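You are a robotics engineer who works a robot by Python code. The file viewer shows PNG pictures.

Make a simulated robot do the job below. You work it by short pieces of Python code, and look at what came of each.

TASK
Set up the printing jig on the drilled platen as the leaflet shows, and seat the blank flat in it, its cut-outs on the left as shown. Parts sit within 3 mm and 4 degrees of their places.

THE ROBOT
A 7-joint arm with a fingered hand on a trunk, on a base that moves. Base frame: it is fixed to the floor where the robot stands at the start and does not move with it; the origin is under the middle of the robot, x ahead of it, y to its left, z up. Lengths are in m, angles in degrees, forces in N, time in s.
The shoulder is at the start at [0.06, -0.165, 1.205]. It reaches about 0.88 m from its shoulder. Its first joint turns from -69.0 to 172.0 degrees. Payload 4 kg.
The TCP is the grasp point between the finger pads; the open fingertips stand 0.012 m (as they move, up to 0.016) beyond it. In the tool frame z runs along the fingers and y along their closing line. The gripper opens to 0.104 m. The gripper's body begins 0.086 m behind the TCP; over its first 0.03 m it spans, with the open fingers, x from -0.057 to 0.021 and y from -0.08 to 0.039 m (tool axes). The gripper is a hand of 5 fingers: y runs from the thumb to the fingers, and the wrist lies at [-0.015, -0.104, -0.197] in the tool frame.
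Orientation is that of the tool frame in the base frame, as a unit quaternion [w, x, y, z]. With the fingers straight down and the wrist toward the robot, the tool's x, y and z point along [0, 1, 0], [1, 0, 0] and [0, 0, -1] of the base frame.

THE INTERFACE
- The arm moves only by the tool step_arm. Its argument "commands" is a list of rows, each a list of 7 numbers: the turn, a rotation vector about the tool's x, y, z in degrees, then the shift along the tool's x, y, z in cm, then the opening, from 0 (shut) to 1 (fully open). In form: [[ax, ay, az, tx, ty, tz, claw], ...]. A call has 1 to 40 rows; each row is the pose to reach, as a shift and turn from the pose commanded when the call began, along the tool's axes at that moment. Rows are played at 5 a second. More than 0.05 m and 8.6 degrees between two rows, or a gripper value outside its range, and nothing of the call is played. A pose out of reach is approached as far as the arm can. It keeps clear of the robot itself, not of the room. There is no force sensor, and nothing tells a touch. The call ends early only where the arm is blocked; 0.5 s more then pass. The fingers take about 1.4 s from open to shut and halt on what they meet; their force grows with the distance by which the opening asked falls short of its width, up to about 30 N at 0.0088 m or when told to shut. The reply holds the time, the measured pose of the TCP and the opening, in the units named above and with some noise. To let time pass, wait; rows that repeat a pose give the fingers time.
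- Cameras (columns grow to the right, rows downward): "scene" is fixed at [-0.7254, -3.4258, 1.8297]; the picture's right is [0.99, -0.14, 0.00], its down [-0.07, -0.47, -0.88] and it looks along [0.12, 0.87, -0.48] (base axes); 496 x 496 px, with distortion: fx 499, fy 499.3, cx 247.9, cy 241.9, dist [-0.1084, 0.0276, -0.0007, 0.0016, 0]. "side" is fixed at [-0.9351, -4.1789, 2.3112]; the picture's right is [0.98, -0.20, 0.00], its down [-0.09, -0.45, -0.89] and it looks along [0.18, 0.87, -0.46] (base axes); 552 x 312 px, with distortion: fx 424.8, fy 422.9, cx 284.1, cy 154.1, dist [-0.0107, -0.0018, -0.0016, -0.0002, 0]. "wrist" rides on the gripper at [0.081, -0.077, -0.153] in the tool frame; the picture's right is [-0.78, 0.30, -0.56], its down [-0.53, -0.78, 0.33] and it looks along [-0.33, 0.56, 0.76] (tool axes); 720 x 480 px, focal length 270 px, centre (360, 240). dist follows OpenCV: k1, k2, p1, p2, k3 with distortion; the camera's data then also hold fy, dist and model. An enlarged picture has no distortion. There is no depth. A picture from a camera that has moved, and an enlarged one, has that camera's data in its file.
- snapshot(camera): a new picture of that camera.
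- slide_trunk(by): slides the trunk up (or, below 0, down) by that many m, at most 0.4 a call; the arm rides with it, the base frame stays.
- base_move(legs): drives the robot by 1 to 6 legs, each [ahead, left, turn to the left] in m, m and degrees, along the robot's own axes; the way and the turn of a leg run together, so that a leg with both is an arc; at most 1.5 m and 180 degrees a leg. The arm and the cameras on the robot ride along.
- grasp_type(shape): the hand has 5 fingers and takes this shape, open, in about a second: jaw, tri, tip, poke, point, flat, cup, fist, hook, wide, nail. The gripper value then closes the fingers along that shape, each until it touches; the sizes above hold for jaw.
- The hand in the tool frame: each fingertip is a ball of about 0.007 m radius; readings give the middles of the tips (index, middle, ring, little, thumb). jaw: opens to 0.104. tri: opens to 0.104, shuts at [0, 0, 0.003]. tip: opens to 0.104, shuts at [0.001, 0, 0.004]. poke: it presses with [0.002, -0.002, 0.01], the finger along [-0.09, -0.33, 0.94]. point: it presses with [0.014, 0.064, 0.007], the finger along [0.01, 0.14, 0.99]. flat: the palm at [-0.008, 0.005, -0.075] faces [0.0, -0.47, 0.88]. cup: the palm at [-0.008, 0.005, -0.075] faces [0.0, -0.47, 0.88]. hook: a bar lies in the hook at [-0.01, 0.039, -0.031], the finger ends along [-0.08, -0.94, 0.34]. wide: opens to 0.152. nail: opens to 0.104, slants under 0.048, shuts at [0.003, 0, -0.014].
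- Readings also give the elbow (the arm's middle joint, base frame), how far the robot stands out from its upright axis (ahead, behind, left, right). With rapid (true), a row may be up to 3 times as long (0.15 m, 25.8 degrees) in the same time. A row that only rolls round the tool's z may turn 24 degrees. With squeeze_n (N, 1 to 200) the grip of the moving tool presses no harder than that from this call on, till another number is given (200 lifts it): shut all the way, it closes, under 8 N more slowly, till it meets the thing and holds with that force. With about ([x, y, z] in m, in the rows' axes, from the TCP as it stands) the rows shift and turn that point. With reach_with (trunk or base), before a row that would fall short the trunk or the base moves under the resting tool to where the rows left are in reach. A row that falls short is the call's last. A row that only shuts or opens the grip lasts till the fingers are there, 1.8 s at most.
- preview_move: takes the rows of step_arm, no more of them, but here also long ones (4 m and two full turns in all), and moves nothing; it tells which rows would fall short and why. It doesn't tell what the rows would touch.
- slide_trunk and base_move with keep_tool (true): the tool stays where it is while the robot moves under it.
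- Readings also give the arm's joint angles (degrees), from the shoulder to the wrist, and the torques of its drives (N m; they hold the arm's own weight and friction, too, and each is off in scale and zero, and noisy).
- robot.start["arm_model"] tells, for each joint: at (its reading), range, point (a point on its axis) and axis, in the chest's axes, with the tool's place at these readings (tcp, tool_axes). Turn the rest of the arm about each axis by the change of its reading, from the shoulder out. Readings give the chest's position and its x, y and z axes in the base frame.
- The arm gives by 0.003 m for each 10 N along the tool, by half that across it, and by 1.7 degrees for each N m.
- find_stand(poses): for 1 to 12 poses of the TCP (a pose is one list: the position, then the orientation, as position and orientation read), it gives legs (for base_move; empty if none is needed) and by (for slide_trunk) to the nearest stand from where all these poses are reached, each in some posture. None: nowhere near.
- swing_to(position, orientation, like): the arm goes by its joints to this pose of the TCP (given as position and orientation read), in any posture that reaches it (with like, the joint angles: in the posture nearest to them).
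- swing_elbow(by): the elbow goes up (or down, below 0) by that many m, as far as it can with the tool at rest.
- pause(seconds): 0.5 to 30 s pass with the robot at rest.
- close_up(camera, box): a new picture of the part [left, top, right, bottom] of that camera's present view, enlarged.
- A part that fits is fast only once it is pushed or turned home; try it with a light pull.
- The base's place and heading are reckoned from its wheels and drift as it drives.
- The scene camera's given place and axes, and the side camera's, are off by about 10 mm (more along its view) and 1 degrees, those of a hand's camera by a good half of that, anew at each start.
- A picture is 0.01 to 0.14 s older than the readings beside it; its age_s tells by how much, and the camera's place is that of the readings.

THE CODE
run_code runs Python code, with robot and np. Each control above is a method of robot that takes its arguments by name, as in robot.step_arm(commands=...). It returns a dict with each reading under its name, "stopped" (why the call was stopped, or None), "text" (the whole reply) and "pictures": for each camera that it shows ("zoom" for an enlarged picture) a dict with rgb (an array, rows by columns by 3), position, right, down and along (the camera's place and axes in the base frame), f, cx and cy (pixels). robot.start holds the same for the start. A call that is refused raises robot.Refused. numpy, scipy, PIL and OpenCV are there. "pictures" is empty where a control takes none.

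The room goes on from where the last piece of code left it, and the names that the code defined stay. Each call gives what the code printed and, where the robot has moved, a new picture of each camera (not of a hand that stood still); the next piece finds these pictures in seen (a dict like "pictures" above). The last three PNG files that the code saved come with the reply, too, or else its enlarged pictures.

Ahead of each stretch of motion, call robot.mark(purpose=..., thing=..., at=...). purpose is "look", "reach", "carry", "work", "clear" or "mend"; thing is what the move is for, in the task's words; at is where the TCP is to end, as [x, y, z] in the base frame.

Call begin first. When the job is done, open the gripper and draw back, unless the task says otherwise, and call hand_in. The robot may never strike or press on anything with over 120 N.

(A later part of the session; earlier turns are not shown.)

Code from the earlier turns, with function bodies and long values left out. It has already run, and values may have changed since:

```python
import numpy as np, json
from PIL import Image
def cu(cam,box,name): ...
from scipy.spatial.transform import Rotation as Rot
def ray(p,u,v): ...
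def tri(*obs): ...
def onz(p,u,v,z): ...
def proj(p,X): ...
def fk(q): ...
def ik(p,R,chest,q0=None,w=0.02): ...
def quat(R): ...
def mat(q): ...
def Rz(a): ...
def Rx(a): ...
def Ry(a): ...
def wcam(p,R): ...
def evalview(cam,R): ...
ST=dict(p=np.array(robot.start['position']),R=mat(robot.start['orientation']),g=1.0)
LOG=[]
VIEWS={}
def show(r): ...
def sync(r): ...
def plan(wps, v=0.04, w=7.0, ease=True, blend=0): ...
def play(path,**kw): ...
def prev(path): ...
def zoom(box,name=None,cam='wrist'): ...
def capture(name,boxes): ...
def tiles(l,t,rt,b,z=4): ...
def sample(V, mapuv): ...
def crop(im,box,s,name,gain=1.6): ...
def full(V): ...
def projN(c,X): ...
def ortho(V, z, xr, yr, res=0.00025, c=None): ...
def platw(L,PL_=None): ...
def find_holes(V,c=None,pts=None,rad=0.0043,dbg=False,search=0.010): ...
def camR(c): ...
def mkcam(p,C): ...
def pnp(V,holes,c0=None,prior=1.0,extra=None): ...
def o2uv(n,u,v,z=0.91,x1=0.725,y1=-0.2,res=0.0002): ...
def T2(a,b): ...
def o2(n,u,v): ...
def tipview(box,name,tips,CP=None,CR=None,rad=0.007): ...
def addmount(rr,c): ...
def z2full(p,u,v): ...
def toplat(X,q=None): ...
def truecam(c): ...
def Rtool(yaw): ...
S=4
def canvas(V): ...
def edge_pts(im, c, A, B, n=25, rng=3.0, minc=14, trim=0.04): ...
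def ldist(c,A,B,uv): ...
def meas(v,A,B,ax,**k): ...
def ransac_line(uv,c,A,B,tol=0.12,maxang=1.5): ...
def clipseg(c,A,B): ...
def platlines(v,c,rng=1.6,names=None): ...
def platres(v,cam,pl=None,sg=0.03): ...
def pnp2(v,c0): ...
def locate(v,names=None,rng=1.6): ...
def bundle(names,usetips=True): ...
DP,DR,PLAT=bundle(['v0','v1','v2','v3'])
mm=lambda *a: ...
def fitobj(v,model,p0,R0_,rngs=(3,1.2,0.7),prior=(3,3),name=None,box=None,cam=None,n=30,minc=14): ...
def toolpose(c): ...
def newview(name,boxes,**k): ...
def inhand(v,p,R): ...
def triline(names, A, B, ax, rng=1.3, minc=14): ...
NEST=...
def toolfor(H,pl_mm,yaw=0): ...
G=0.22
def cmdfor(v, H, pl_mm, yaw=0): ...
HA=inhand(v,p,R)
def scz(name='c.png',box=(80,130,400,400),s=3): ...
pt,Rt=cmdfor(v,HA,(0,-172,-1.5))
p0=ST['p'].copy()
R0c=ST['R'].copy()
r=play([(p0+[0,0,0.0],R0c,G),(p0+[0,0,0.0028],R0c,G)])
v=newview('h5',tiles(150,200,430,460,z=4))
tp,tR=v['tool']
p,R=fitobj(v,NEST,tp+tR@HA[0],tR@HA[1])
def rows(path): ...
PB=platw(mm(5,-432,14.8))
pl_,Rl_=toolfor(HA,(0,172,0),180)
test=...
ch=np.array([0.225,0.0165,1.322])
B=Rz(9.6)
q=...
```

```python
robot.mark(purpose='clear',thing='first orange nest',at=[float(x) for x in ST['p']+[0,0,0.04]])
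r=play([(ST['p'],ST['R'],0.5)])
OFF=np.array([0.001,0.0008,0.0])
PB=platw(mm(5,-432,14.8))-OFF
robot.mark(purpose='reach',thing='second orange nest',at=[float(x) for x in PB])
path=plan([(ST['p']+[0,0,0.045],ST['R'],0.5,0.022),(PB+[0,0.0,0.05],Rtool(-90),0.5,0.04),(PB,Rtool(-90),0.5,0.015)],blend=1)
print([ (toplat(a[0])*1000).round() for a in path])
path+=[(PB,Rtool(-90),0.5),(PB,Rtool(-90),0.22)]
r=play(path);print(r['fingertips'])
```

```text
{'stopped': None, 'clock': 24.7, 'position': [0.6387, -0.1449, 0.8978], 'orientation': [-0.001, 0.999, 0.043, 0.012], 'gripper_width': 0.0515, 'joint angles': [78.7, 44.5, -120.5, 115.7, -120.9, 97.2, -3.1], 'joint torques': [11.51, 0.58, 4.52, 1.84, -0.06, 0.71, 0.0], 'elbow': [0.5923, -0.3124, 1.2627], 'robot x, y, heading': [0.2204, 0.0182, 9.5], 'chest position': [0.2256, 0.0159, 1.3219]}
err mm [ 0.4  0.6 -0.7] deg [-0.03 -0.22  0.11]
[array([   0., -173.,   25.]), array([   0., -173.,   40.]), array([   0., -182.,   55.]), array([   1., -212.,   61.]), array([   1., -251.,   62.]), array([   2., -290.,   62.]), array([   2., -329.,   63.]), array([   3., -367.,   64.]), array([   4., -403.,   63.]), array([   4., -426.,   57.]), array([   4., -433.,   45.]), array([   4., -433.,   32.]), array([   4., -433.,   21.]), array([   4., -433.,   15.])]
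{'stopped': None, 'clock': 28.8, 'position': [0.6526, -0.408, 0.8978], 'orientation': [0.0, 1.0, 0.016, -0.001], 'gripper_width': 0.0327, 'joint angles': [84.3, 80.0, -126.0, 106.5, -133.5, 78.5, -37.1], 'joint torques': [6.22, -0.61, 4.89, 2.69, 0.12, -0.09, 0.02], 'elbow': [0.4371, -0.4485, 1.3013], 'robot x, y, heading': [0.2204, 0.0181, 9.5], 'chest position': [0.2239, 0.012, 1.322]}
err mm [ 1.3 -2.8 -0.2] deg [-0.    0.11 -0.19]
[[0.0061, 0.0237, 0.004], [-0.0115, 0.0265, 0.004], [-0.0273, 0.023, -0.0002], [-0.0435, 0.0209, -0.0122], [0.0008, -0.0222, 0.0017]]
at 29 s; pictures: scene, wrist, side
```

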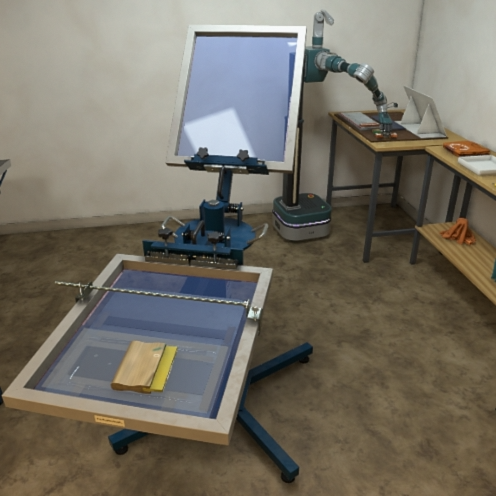

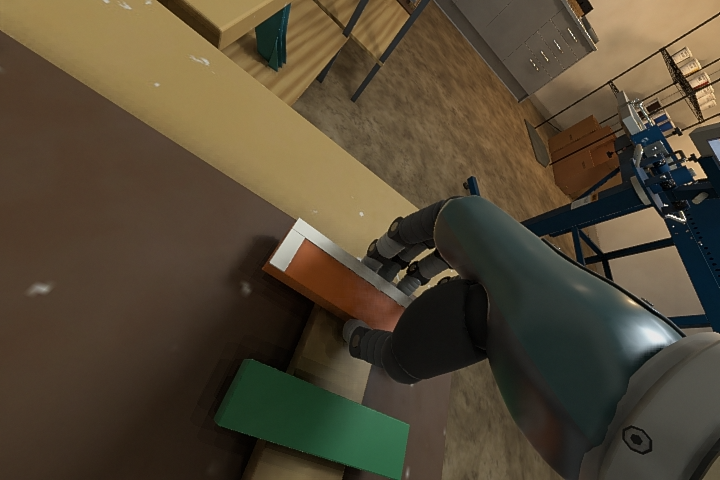

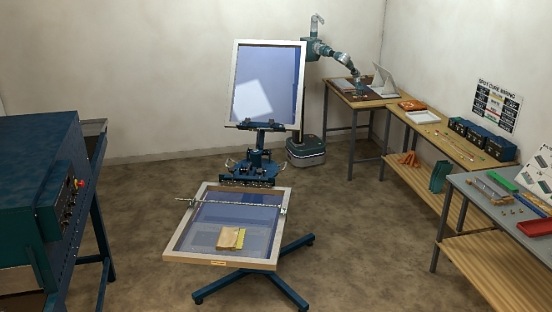

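```python
addmount(r,seen['wrist'])
V=capture('g2',tiles(200,200,430,480,z=4));v=VIEWS['g2'];v['im']=canvas(V);v['cam']=truecam(full(V));v['tool']=toolpose(v['cam'])
tp,tR=v['tool'];print((toplat(tp)*1000).round(1))
p,R=fitobj(v,NEST,tp+tR@HA[0],tR@HA[1]);HB=inhand(v,p,R)
GREEN={'right':(mm(-53.5,-13.4,14),mm(53.5,-13.4,14)),'end':(mm(53.5,-13.5,14),mm(53.5,13.5,14)),'top':(mm(-53.5,13.4,14),mm(53.5,13.4,14)),'bot':(mm(-53.5,13.4,0.25),mm(53.5,13.4,0.25)),
 'near':(mm(-53.5,-13.5,14),mm(-53.5,13.5,14)),'endbot':(mm(53.4,-13.5,0.25),mm(53.4,13.5,0.25))}
p,R=fitobj(v,{k:GREEN[k] for k in ('right','end','top','near','endbot')},platw(mm(5,-362,2)),Rz(PLAT[3]),rngs=(6,2,0.8),name='a.png',box=(200,200,430,480),minc=10)
```

```text
[   6.3 -434.7   14.5]
fit {'outer': (21, 0.01), 'end': (30, -0.08), 'inner': (23, 0.01), 'endin': (30, 0.04), 'endopen': (8, 0.0), 'bot': (14, -0.01)} sd [0.09 0.12 0.21 0.14 0.23 0.12]
 in platen mm [   5.99 -436.27    1.  ] euler zyx [-3.62 -0.08 -0.18]
 in tool mm [-0.27  1.58 13.46]
fit {'right': (16, 0.04), 'end': (17, 0.04), 'top': (26, -1.82), 'near': (30, 0.01), 'endbot': (30, -0.02)} sd [0.08 0.09 0.17 0.34 0.13 0.05]
 in platen mm [   6.49 -361.83    2.02] euler zyx [-0.31  0.26  0.53]
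at 29 s; pictures: a.png
```

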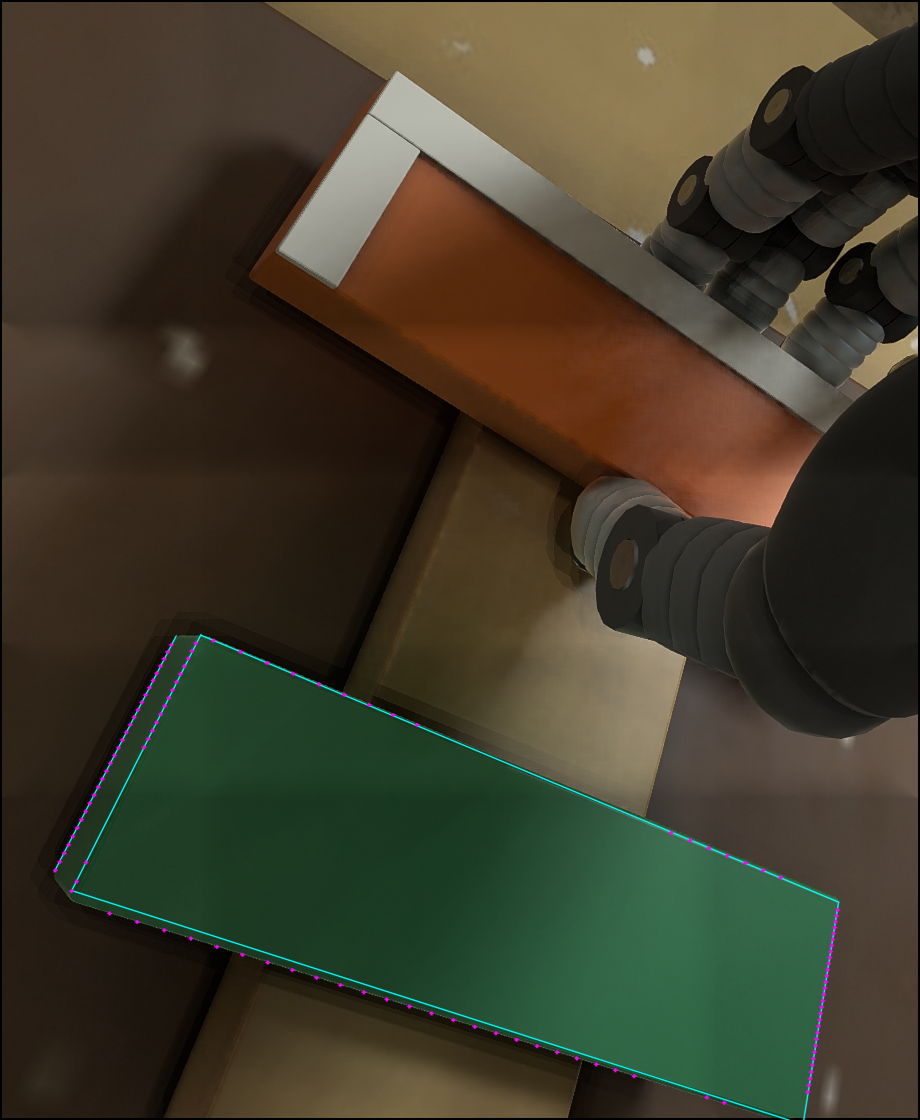

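```python
pt,Rt=toolfor(HB,(0,172,14.5),180);pt=pt-np.array([0.001,0.001,0]);pe,_=toolfor(HB,(0,172,0),180)
robot.mark(purpose='carry',thing='second orange nest',at=[float(x) for x in pe])
wps=[(ST['p']+[0,0,0.04],ST['R'],G,0.02),(platw(mm(8,-290,80)),Rtool(-50),G),(platw(mm(8,-120,85)),Rtool(0),G),(platw(mm(5,40,80)),Rtool(48),G),(pt+[0,0,0.035],Rt,G),(pt,Rt,G,0.012)]
path=plan(wps,w=7.8,blend=1);print(len(path));prev(path)
r=play(path);print(r['fingertips']);addmount(r,robot.snapshot(camera='wrist')['pictures']['wrist'])
```

```text
31
every row is in reach
fingertips at the last pose, as now bent (base frame): [[0.617, 0.22, 0.906], [0.633, 0.224, 0.906], [0.651, 0.221, 0.91], [0.666, 0.222, 0.922], [0.626, 0.175, 0.908]]
{'stopped': None, 'clock': 35.3, 'position': [0.6254, 0.1966, 0.9116], 'orientation': [0.0, -0.047, 0.999, -0.002], 'gripper_width': 0.0286, 'joint angles': [99.4, 5.7, -143.8, 98.2, -128.5, 0.0, -137.1], 'joint torques': [15.64, -0.04, 5.1, -0.63, 0.02, -0.7, 0.06], 'elbow': [0.6459, -0.0976, 1.3654], 'robot x, y, heading': [0.2204, 0.0182, 9.5], 'chest position': [0.2253, 0.0185, 1.3259]}
err mm [0.6 0.1 0.5] deg [-0.03  0.05  0.04]
[[0.0065, 0.0217, 0.0039], [-0.0095, 0.0217, 0.0033], [-0.0276, 0.0207, -0.0001], [-0.0436, 0.0181, -0.0121], [0.0, -0.024, 0.0028]]
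at 35 s; pictures: scene, wrist, side
```

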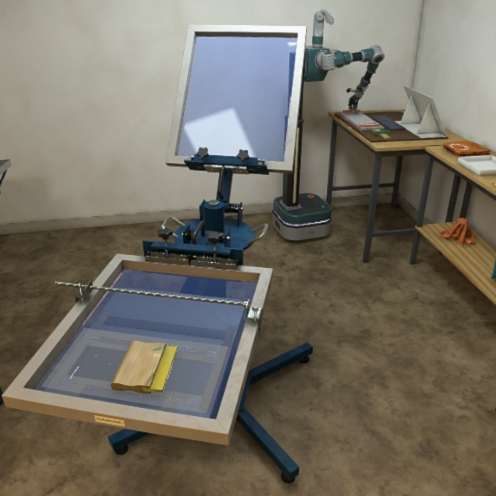

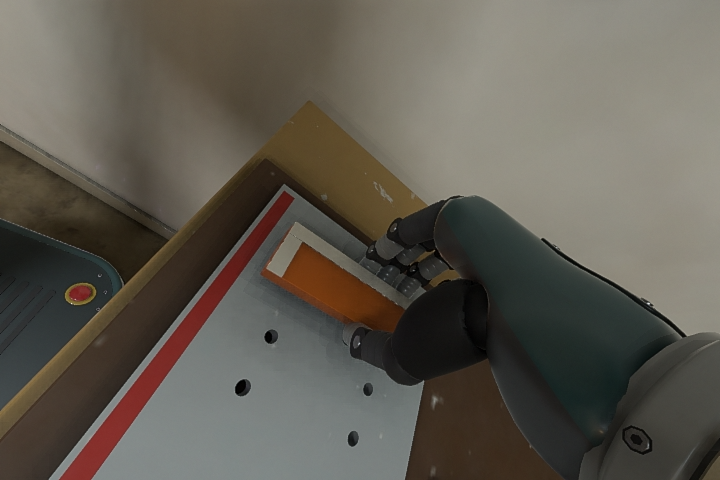

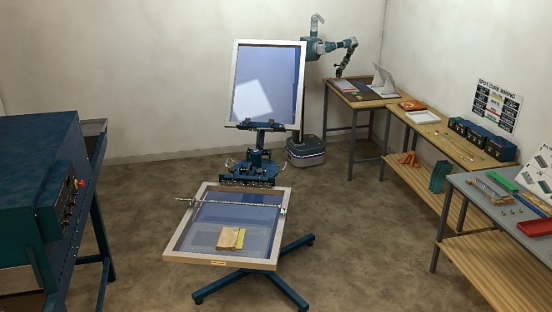

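```python
v=newview('k1',tiles(110,175,440,470,z=4))
tp,tR=v['tool']
p,R=fitobj(v,NEST,tp+tR@HB[0],tR@HB[1],name='a.png',box=(200,180,450,420));HB=inhand(v,p,R)
_=bundle(['v0','v1','v2','v3','g1','h1','h2','k1'])
```

```text
pnp holes [2, 3, 11, 12] lines {} 
 shift [-1.83  2.27  1.3   0.04 -0.03 -0.04] sd [0.17 0.27 0.17 0.08 0.06 0.01] cost 1.1
pnp holes [2, 3, 11, 12] lines {'far': (17, 0.02), 'near': (34, -0.04), 'left': (23, -0.0), 's1': (39, -0.02), 's2': (35, 0.04)} 
 shift [-1.78  2.35  1.32  0.01 -0.02 -0.04] sd [0.09 0.12 0.08 0.04 0.03 0.01] cost 2.7
tool by camera - commanded mm [ 0.   -0.62  0.65] deg [-0.04  0.05  0.08]
fit {'outer': (22, 0.01), 'end': (30, 0.07), 'inner': (23, -0.06), 'endin': (30, -0.06), 'endopen': (8, 0.01), 'bot': (14, 0.02)} sd [0.1  0.11 0.22 0.15 0.25 0.12]
 in platen mm [ -1.   168.89  14.72] euler zyx [-178.56   -0.     -0.59]
 in tool mm [-0.25  0.07 13.89]
mount [-3.74 -6.21  3.38 -0.29 -0.16  0.4 ] sd [0.39 0.34 0.66 0.06 0.04 0.08] tool shift mm [5.1 5.6 2.6]
platen [0.6325 0.0264 0.8827 1.8676] [0.32 0.31 0.73 0.09] cost 31.5
  v0 [ 0.93  0.95 -0.15 -0.03  0.    0.03]
  v1 [-0.02 -0.27  0.35  0.01 -0.    0.02]
  v2 [-0.55 -0.39 -0.38 -0.04 -0.07 -0.01]
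  v3 [-0.63  0.01 -0.43  0.01  0.05  0.01]
  g1 [ 0.99 -0.49 -0.02 -0.06 -0.03  0.04]
  h1 [ 0.88  0.62  0.05  0.03 -0.05  0.02]
  h2 [-0.19 -0.1  -0.38 -0.04 -0.03  0.01]
  k1 [-0.48  0.61  0.97  0.03 -0.04 -0.03]
  tips [-0.1  0.9 -0.4  0.2  0.2  1.1  0.8  1.6]
at 35 s; pictures: a.png
```

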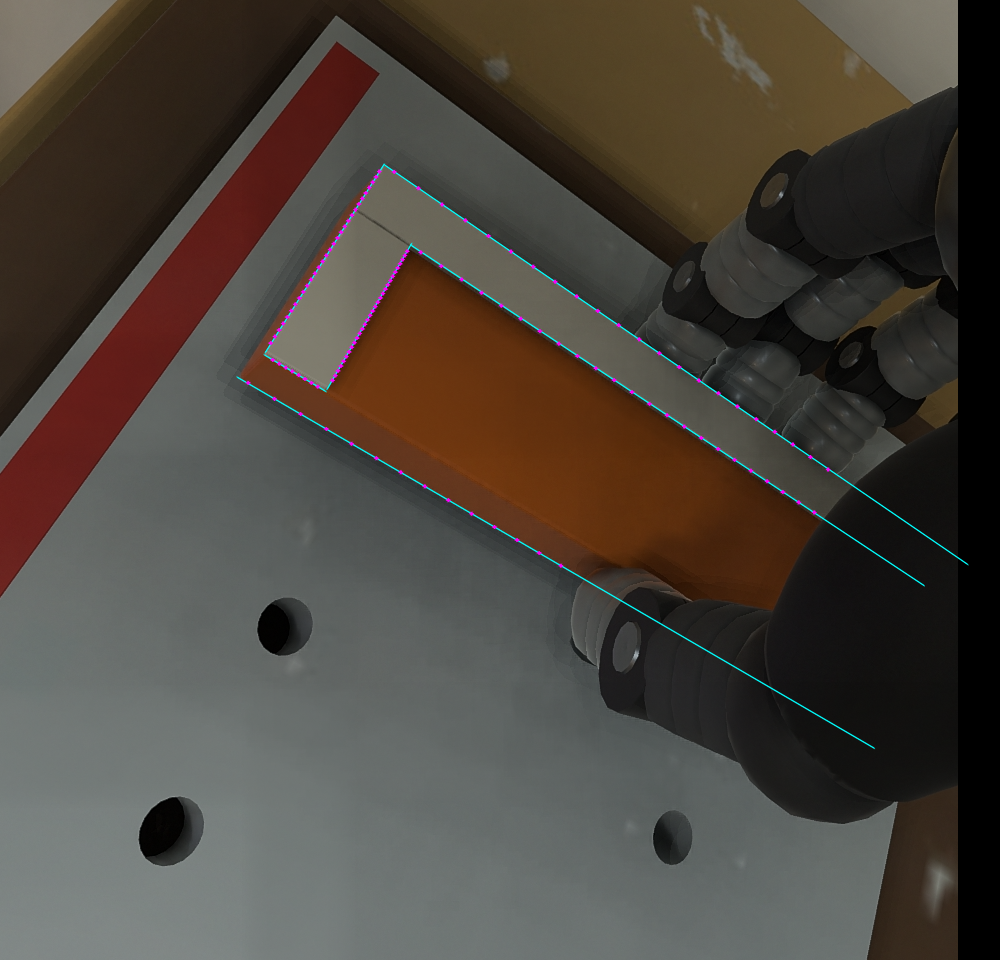

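```python
pt,Rt=cmdfor(v,HB,(0,172.3,10.3),180)
r=play(plan([(pt,Rt,G)],v=0.003,ease=False))
def check(name,model,H,boxes=None,**k):
    v=newview(name,boxes or tiles(150,200,430,460,z=4));tp,tR=v['tool']
    p,R=fitobj(v,model,tp+tR@H[0],tR@H[1],**k);return v,inhand(v,p,R)
v,HB=check('k2',NEST,HB)
scz(box=(0,100,320,370))
```

```text
{'stopped': None, 'clock': 36.4, 'position': [0.6259, 0.2, 0.9071], 'orientation': [0.002, -0.034, 0.999, -0.007], 'gripper_width': 0.0281, 'joint angles': [98.0, 6.0, -142.4, 97.9, -128.5, 2.6, -136.9], 'joint torques': [15.8, 0.36, 5.48, -0.77, 0.05, -0.64, 0.05], 'elbow': [0.6443, -0.0977, 1.3609], 'robot x, y, heading': [0.2204, 0.0182, 9.5], 'chest position': [0.2252, 0.0187, 1.3259]}
err mm [ 0.2 -0.1  0.4] deg [ 0.   -0.18 -0.  ]
pnp holes [2, 3, 11, 12] lines {} 
 shift [-1.7   1.89  0.5   0.04  0.01  0.07] sd [0.15 0.25 0.16 0.08 0.06 0.01] cost 0.8
pnp holes [2, 3, 11, 12] lines {'far': (15, 0.03), 'near': (25, -0.04), 'left': (18, 0.0), 's1': (33, -0.02), 's2': (27, 0.05)} 
 shift [-1.6   1.95  0.57  0.02  0.05  0.07] sd [0.08 0.11 0.08 0.04 0.03 0.01] cost 2.6
tool by camera - commanded mm [-0.71 -0.73  0.18] deg [ 0.   -0.17  0.03]
fit {'outer': (21, 0.02), 'end': (30, 0.07), 'inner': (23, -0.06), 'endin': (30, -0.06), 'endopen': (8, 0.01), 'bot': (15, 0.02)} sd [0.09 0.11 0.22 0.15 0.24 0.12]
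 in platen mm [ -0.56 172.41   9.79] euler zyx [1.7963e+02 2.0000e-01 1.7000e-01]
 in tool mm [-0.36  0.24 13.94]
at 36 s; pictures: scene, wrist, side, c.png
```

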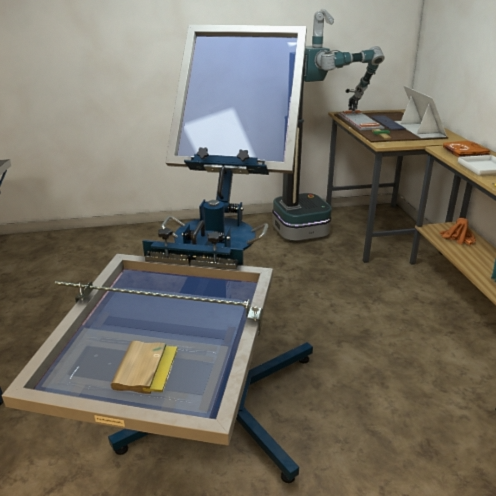

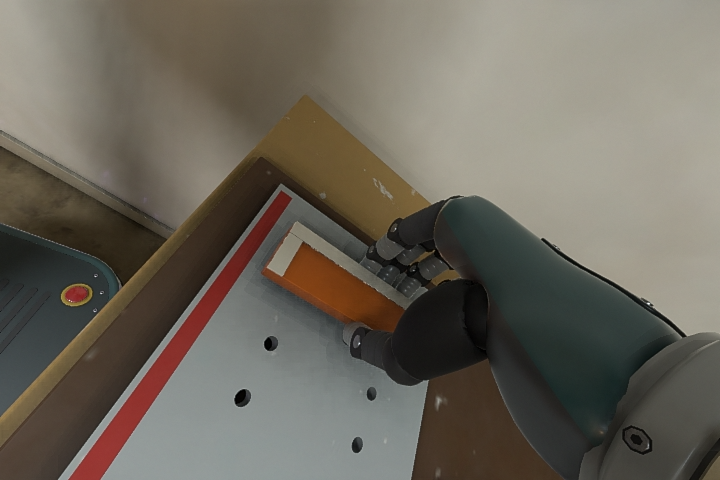

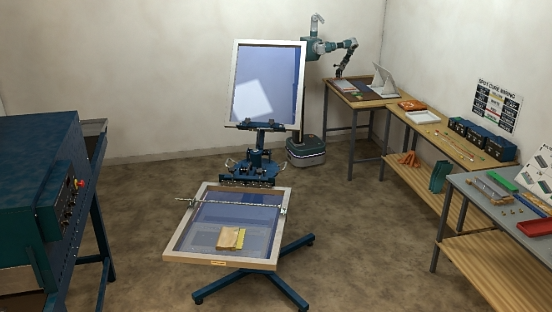

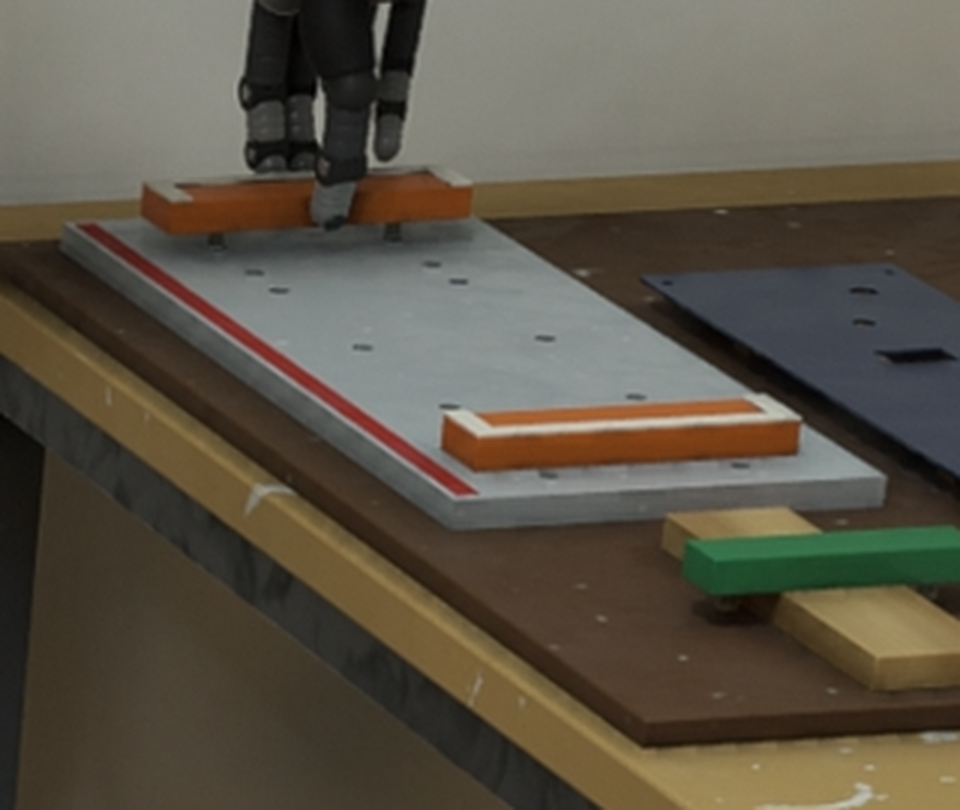

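```python
pt,Rt=cmdfor(v,HB,(0,172.3,0),180)
robot.mark(purpose='work',thing='second orange nest',at=[float(x) for x in pt])
r=play([(pt+[0,0,dz/1000],Rt,G) for dz in (8,5,2,-1,-3,-4.3,-4.3)]);print(r['fingertips'])
v,H2=check('k3',NEST,HB)
Image.fromarray(v['im'][180*S:420*S,200*S:430*S]).save('a.png')
```

```text
{'stopped': None, 'clock': 37.9, 'position': [0.6263, 0.2011, 0.8967], 'orientation': [-0.002, -0.037, 0.999, 0.0], 'gripper_width': 0.0285, 'joint angles': [96.1, 5.7, -142.7, 95.9, -128.9, 1.2, -137.5], 'joint torques': [12.89, -0.84, 2.65, -0.75, 0.03, 0.11, -0.06], 'elbow': [0.6455, -0.0992, 1.3482], 'robot x, y, heading': [0.2204, 0.0182, 9.5], 'chest position': [0.224, 0.0179, 1.3258]}
err mm [-0.   1.1  4.1] deg [ 0.63  0.11 -0.03]
[[0.0065, 0.0214, 0.0044], [-0.01, 0.0217, 0.0042], [-0.0279, 0.021, -0.0008], [-0.0436, 0.0181, -0.0121], [0.0, -0.024, 0.0022]]
pnp holes [2, 11, 12] lines {} 
 shift [-1.39  0.21  0.6  -0.    0.   -0.02] sd [0.15 0.44 0.15 0.15 0.06 0.01] cost 0.3
pnp holes [2, 11, 12] lines {'near': (24, -0.04), 'left': (13, -0.0), 's1': (33, -0.02), 's2': (27, 0.05)} 
 shift [-1.41  0.28  0.6  -0.03 -0.   -0.03] sd [0.1  0.12 0.08 0.04 0.04 0.01] cost 1.4
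tool by camera - commanded mm [-1.24  0.06  3.77] deg [ 0.48  0.02 -0.08]
fit {'outer': (22, 0.02), 'end': (30, 0.07), 'inner': (23, -0.07), 'endin': (30, -0.07), 'endopen': (8, 0.01), 'bot': (15, 0.02)} sd [0.09 0.11 0.22 0.14 0.24 0.12]
 in platen mm [ -0.44 172.76  -0.56] euler zyx [-1.7983e+02 -8.0000e-02 -8.3000e-01]
 in tool mm [-0.44 -0.22 13.79]
at 38 s; pictures: scene, wrist, side, a.png
```

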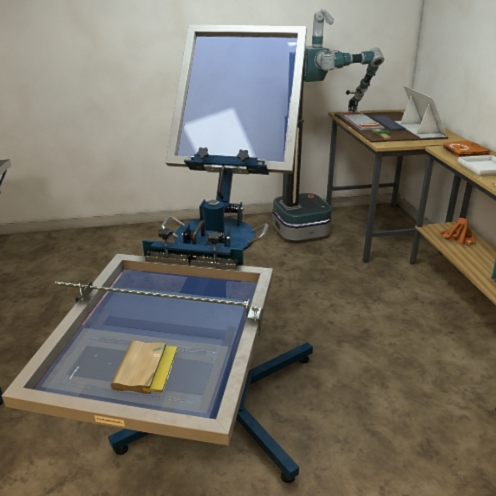

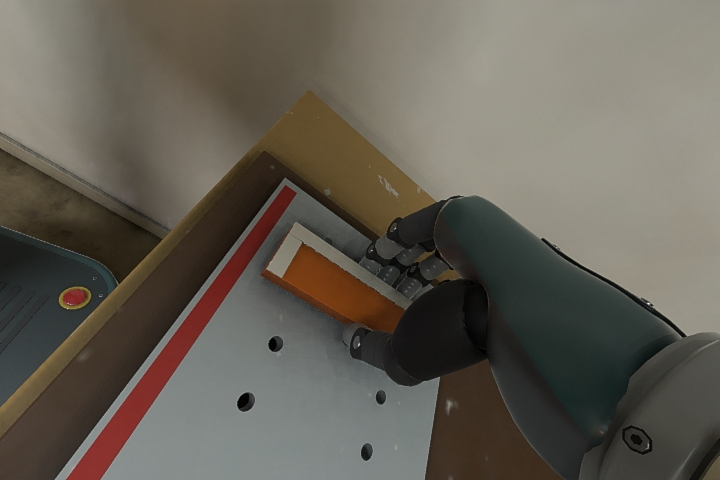

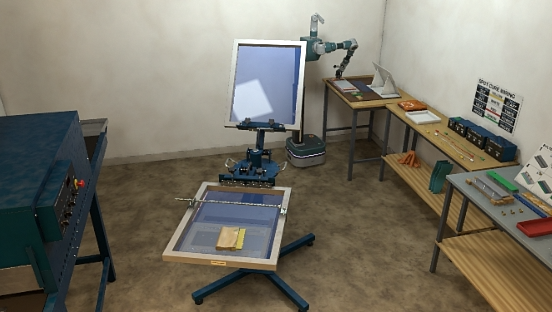

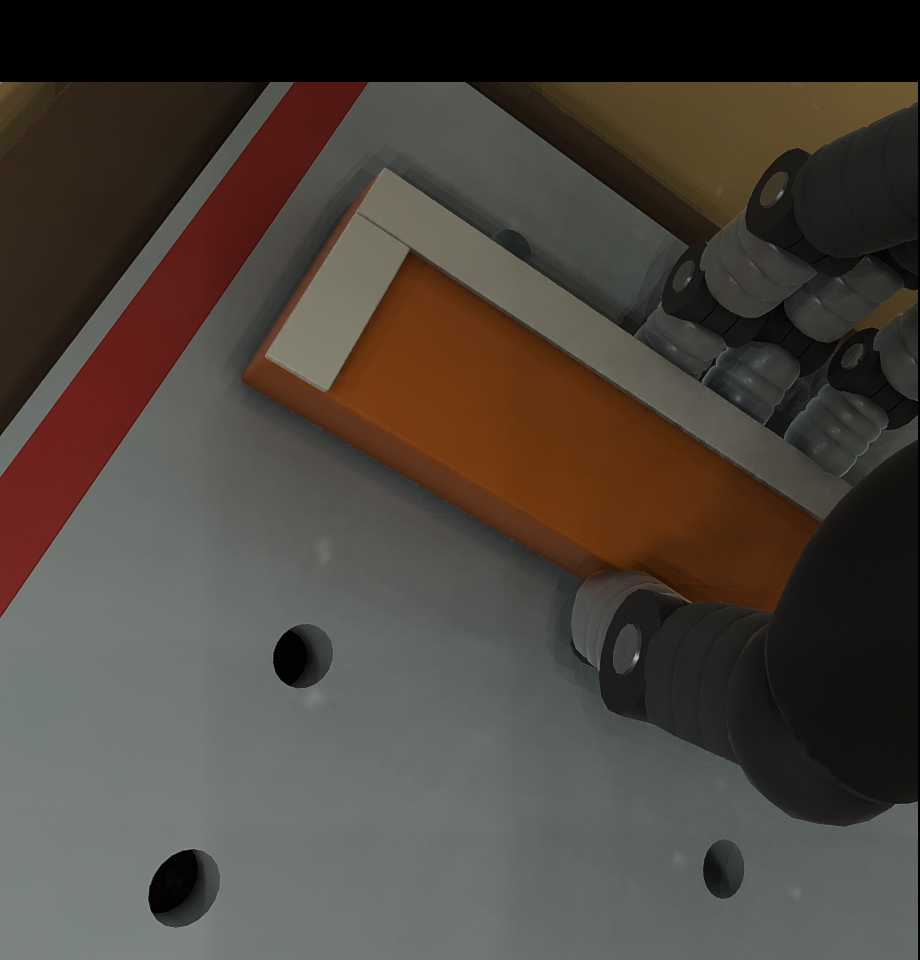

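```python
r=play([(pt+[0,0,dz/1000],Rt,G) for dz in (-1,1.8)])
v,H2=check('k4',NEST,HB)
Image.fromarray(v['im'][200*S:420*S,200*S:430*S]).resize((460,440)).save('a.png')
```

```text
{'stopped': None, 'clock': 38.7, 'position': [0.6264, 0.201, 0.897], 'orientation': [-0.002, -0.037, 0.999, -0.004], 'gripper_width': 0.0283, 'joint angles': [96.8, 5.6, -142.9, 96.4, -128.6, 1.4, -137.3], 'joint torques': [16.33, 0.38, 5.53, -0.26, -0.01, -0.54, 0.05], 'elbow': [0.6468, -0.0985, 1.3488], 'robot x, y, heading': [0.2204, 0.0182, 9.6], 'chest position': [0.2262, 0.0189, 1.3256]}
err mm [ 0.1  1.  -1.7] deg [ 0.17  0.1  -0.03]
pnp holes [2, 3, 11, 12] lines {} 
 shift [-1.73  0.58  0.52 -0.03  0.05 -0.01] sd [0.13 0.22 0.15 0.08 0.05 0.01] cost 0.5
pnp holes [2, 3, 11, 12] lines {'near': (24, -0.03), 'left': (15, 0.01), 's1': (32, -0.01), 's2': (26, 0.05)} 
 shift [-1.71  0.54  0.54 -0.02  0.06 -0.01] sd [0.1  0.11 0.08 0.04 0.03 0.01] cost 2.0
tool by camera - commanded mm [-1.07 -0.31 -1.05] deg [ 0.05  0.07 -0.06]
fit {'outer': (22, 0.03), 'end': (30, 0.06), 'inner': (23, -0.07), 'endin': (30, -0.06), 'endopen': (8, 0.01), 'bot': (15, 0.01)} sd [0.09 0.11 0.22 0.14 0.24 0.11]
 in platen mm [ -0.3  172.61   0.6 ] euler zyx [-1.7989e+02  1.7000e-01 -5.7000e-01]
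 in tool mm [-0.46  0.11 13.9 ]
at 39 s; pictures: scene, wrist, side, a.png
```

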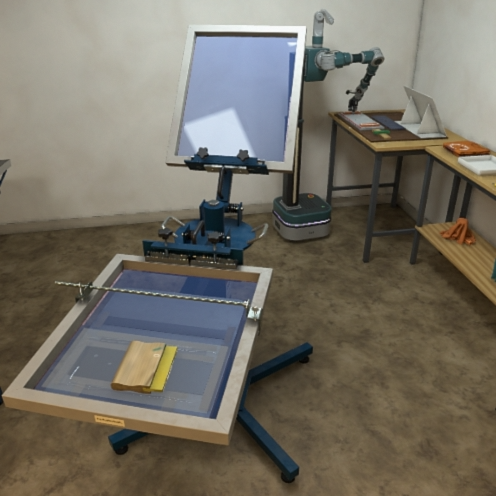

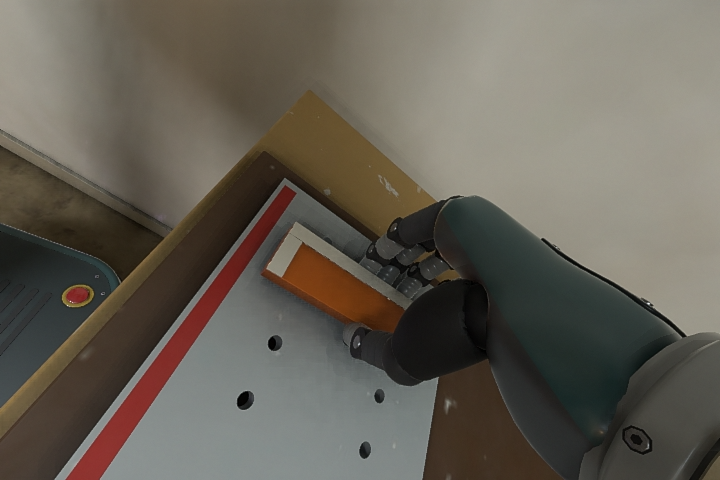

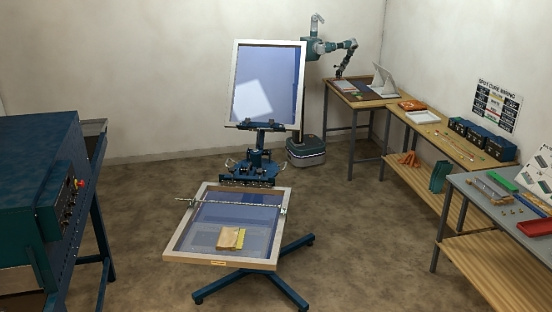

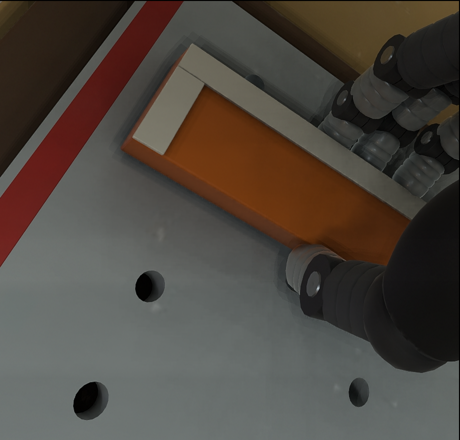

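```python
robot.mark(purpose='mend',thing='second orange nest',at=[float(x) for x in pt+[0,0,0.011]])
r=play([(pt+[0,0,dz/1000],Rt,G) for dz in (5,)])
v,H2=check('k5',NEST,HB)
r=play([(pt+[0,0,dz/1000],Rt,G) for dz in (8.5,11)])
v,HB=check('k6',NEST,HB)
Image.fromarray(v['im'][200*S:420*S,200*S:430*S]).resize((460,440)).save('a.png')
```

```text
{'stopped': None, 'clock': 39.3, 'position': [0.6255, 0.1998, 0.9006], 'orientation': [-0.001, -0.035, 0.999, -0.005], 'gripper_width': 0.0283, 'joint angles': [97.4, 5.6, -142.9, 96.9, -128.5, 1.6, -137.1], 'joint torques': [15.67, 0.11, 5.8, -0.56, 0.07, -0.8, 0.06], 'elbow': [0.6443, -0.0955, 1.3527], 'robot x, y, heading': [0.2204, 0.0182, 9.5], 'chest position': [0.2262, 0.0186, 1.3257]}
err mm [-0.8 -0.2 -1.3] deg [ 0.06 -0.02 -0.25]
pnp holes [2, 3, 11, 12] lines {} 
 shift [-2.28  1.42  0.91  0.01  0.02 -0.09] sd [0.14 0.23 0.15 0.08 0.05 0.01] cost 0.9
pnp holes [2, 3, 11, 12] lines {'far': (8, 0.03), 'near': (25, -0.04), 'left': (13, -0.0), 's1': (33, -0.02), 's2': (27, 0.05)} 
 shift [-2.22  1.48  0.94 -0.01  0.04 -0.09] sd [0.08 0.11 0.08 0.04 0.03 0.01] cost 2.4
tool by camera - commanded mm [-1.19 -0.19 -0.22] deg [-0.01 -0.02 -0.12]
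fit {'outer': (22, 0.02), 'end': (30, 0.06), 'inner': (23, -0.07), 'endin': (30, -0.06), 'endopen': (8, 0.01), 'bot': (15, 0.02)} sd [0.09 0.11 0.22 0.15 0.24 0.11]
 in platen mm [ -0.47 172.62   4.75] euler zyx [-1.7987e+02  1.2000e-01 -2.9000e-01]
 in tool mm [-3.800e-01  1.000e-02  1.379e+01]
{'stopped': None, 'clock': 40.0, 'position': [0.6253, 0.2, 0.9069], 'orientation': [-0.002, -0.036, 0.999, -0.005], 'gripper_width': 0.0283, 'joint angles': [98.4, 5.6, -143.0, 97.6, -128.2, 1.4, -136.8], 'joint torques': [16.22, 0.75, 5.12, -0.51, 0.03, -0.66, 0.04], 'elbow': [0.6461, -0.0977, 1.3605], 'robot x, y, heading': [0.2204, 0.0182, 9.5], 'chest position': [0.2262, 0.0187, 1.3257]}
err mm [-1. -0. -1.] deg [ 0.05  0.09 -0.14]
pnp holes [2, 3, 11, 12] lines {} 
 shift [-1.92  2.96 -0.15  0.06 -0.01  0.02] sd [0.16 0.25 0.16 0.08 0.06 0.01] cost 1.3
pnp holes [2, 3, 11, 12] lines {'far': (15, 0.02), 'near': (26, -0.05), 'left': (18, 0.0), 's1': (33, -0.02), 's2': (27, 0.04)} 
 shift [-1.88  3.   -0.15  0.04 -0.    0.02] sd [0.08 0.11 0.08 0.04 0.03 0.01] cost 2.9
tool by camera - commanded mm [-1.45 -0.97 -0.75] deg [ 0.01  0.04 -0.08]
fit {'outer': (21, 0.02), 'end': (30, 0.06), 'inner': (23, -0.07), 'endin': (30, -0.06), 'endopen': (8, 0.01), 'bot': (15, 0.02)} sd [0.09 0.11 0.22 0.15 0.25 0.12]
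 in platen mm [ -0.82 171.88  10.21] euler zyx [-1.7963e+02  1.0000e-02 -3.3000e-01]
 in tool mm [-0.33  0.03 13.79]
at 40 s; pictures: scene, wrist, side, a.png
```

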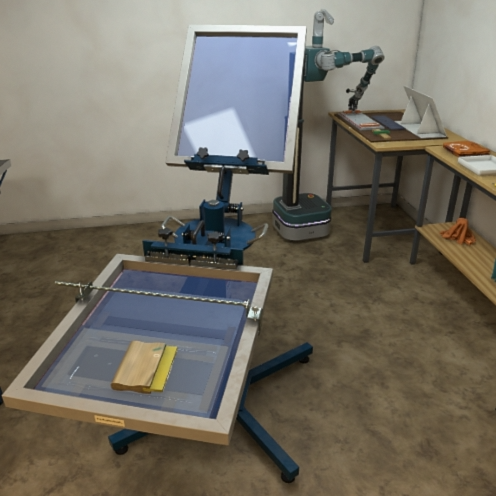

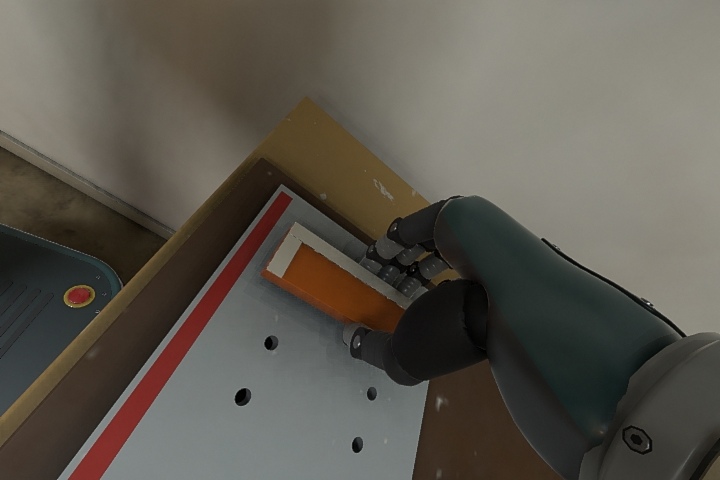

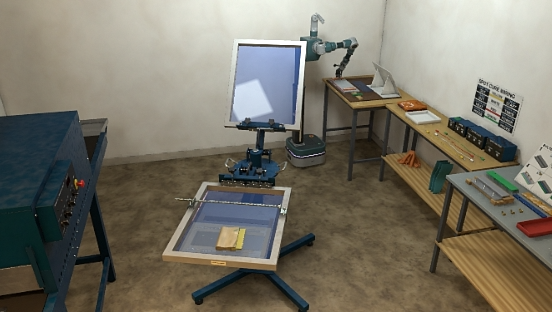

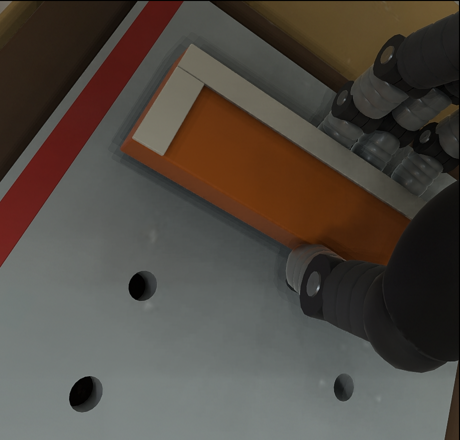

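```python
pt,Rt=cmdfor(v,HB,(0,172.2,0),180);pt[2]-=0.0009
robot.mark(purpose='work',thing='second orange nest',at=[float(x) for x in pt])
r=play([(pt+[0,0,dz/1000],Rt,G) for dz in (9,5.5,2,-1,-4,-6.3,-6.3)]);print(r['fingertips'])
v,H2=check('k7',NEST,HB)
Image.fromarray(v['im'][200*S:420*S,200*S:430*S]).resize((460,440)).save('a.png')
```

```text
{'stopped': None, 'clock': 41.6, 'position': [0.6263, 0.1997, 0.8957], 'orientation': [-0.003, -0.033, 0.999, -0.001], 'gripper_width': 0.0286, 'joint angles': [96.1, 5.6, -142.8, 95.6, -128.6, 1.1, -137.2], 'joint torques': [11.93, -0.75, 1.33, -1.65, -0.09, 0.66, -0.14], 'elbow': [0.6429, -0.0991, 1.3477], 'robot x, y, heading': [0.2203, 0.0181, 9.5], 'chest position': [0.2236, 0.017, 1.3265]}
err mm [-0.8 -0.7  5.2] deg [ 0.84  0.22 -0.12]
[[0.0058, 0.021, 0.0033], [-0.0098, 0.0219, 0.0037], [-0.0279, 0.021, -0.0008], [-0.0436, 0.0181, -0.0121], [0.0, -0.024, 0.0022]]
pnp holes [2, 11, 12] lines {} 
 shift [-2.23  0.66  0.42  0.04  0.09  0.02] sd [0.15 0.45 0.15 0.16 0.06 0.01] cost 0.6
pnp holes [2, 11, 12] lines {'near': (24, -0.04), 'left': (13, -0.0), 's1': (32, -0.02), 's2': (27, 0.05)} 
 shift [-2.24  0.7   0.41  0.03  0.09  0.01] sd [0.1  0.12 0.08 0.04 0.04 0.01] cost 1.7
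tool by camera - commanded mm [-1.23 -0.27  5.72] deg [ 0.78  0.19 -0.13]
fit {'outer': (23, 0.02), 'end': (30, 0.07), 'inner': (23, -0.07), 'endin': (30, -0.06), 'endopen': (8, 0.01), 'bot': (15, 0.02)} sd [0.09 0.11 0.22 0.14 0.24 0.12]
 in platen mm [ 1.6000e-01  1.7272e+02 -7.2000e-01] euler zyx [-179.84   -0.3    -0.92]
 in tool mm [-0.26 -0.32 13.79]
at 42 s; pictures: scene, wrist, side, a.png
```

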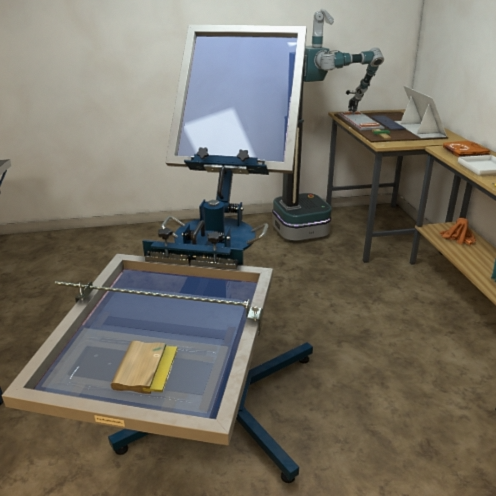

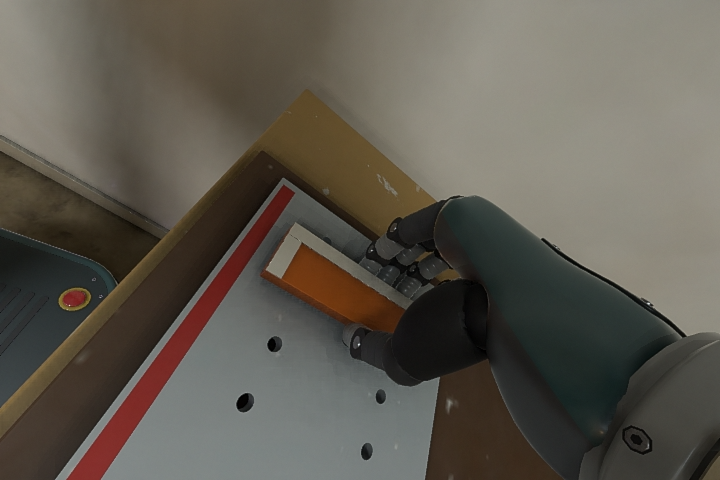

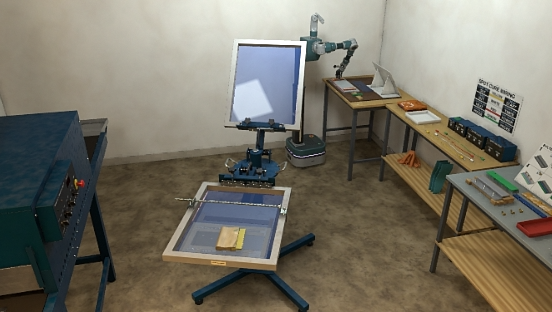

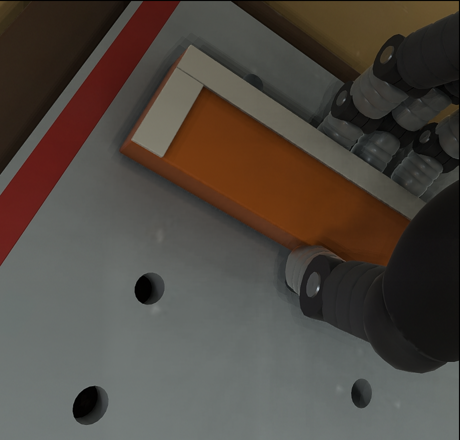

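```python
r=play([(pt+[0,0,dz/1000],Rt,G) for dz in (-3,-0.5,1.1)])
v,H2=check('k8',NEST,HB)
Image.fromarray(v['im'][200*S:420*S,200*S:430*S]).resize((460,440)).save('a.png')
```

```text
{'stopped': None, 'clock': 42.7, 'position': [0.627, 0.2004, 0.8983], 'orientation': [-0.001, -0.034, 0.999, -0.006], 'gripper_width': 0.0278, 'joint angles': [96.8, 5.5, -142.8, 96.4, -128.6, 1.9, -137.1], 'joint torques': [16.53, 0.05, 4.69, -0.97, 0.0, -0.29, 0.03], 'elbow': [0.6467, -0.0973, 1.3508], 'robot x, y, heading': [0.2204, 0.0182, 9.6], 'chest position': [0.2255, 0.0184, 1.3265]}
err mm [-0.1 -0.   0.4] deg [ 0.27 -0.03  0.  ]
pnp holes [2, 3, 11, 12] lines {} 
 shift [-1.31  1.82  0.66  0.08 -0.05 -0.05] sd [0.13 0.22 0.14 0.08 0.05 0.01] cost 0.7
pnp holes [2, 3, 11, 12] lines {'near': (23, -0.04), 'left': (13, -0.0), 's1': (32, -0.02), 's2': (26, 0.05)} 
 shift [-1.29  1.81  0.67  0.09 -0.05 -0.05] sd [0.1  0.11 0.08 0.04 0.04 0.01] cost 2.1
tool by camera - commanded mm [-1.15 -0.8  -0.19] deg [ 0.11 -0.15 -0.  ]
fit {'outer': (22, 0.03), 'end': (30, 0.07), 'inner': (23, -0.07), 'endin': (30, -0.07), 'endopen': (8, 0.01), 'bot': (15, 0.02)} sd [0.1  0.11 0.22 0.15 0.25 0.12]
 in platen mm [  0.18 172.52   0.67] euler zyx [ 1.7987e+02 -2.0000e-01  1.7000e-01]
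 in tool mm [-0.17  0.18 13.88]
at 43 s; pictures: scene, wrist, side, a.png
```

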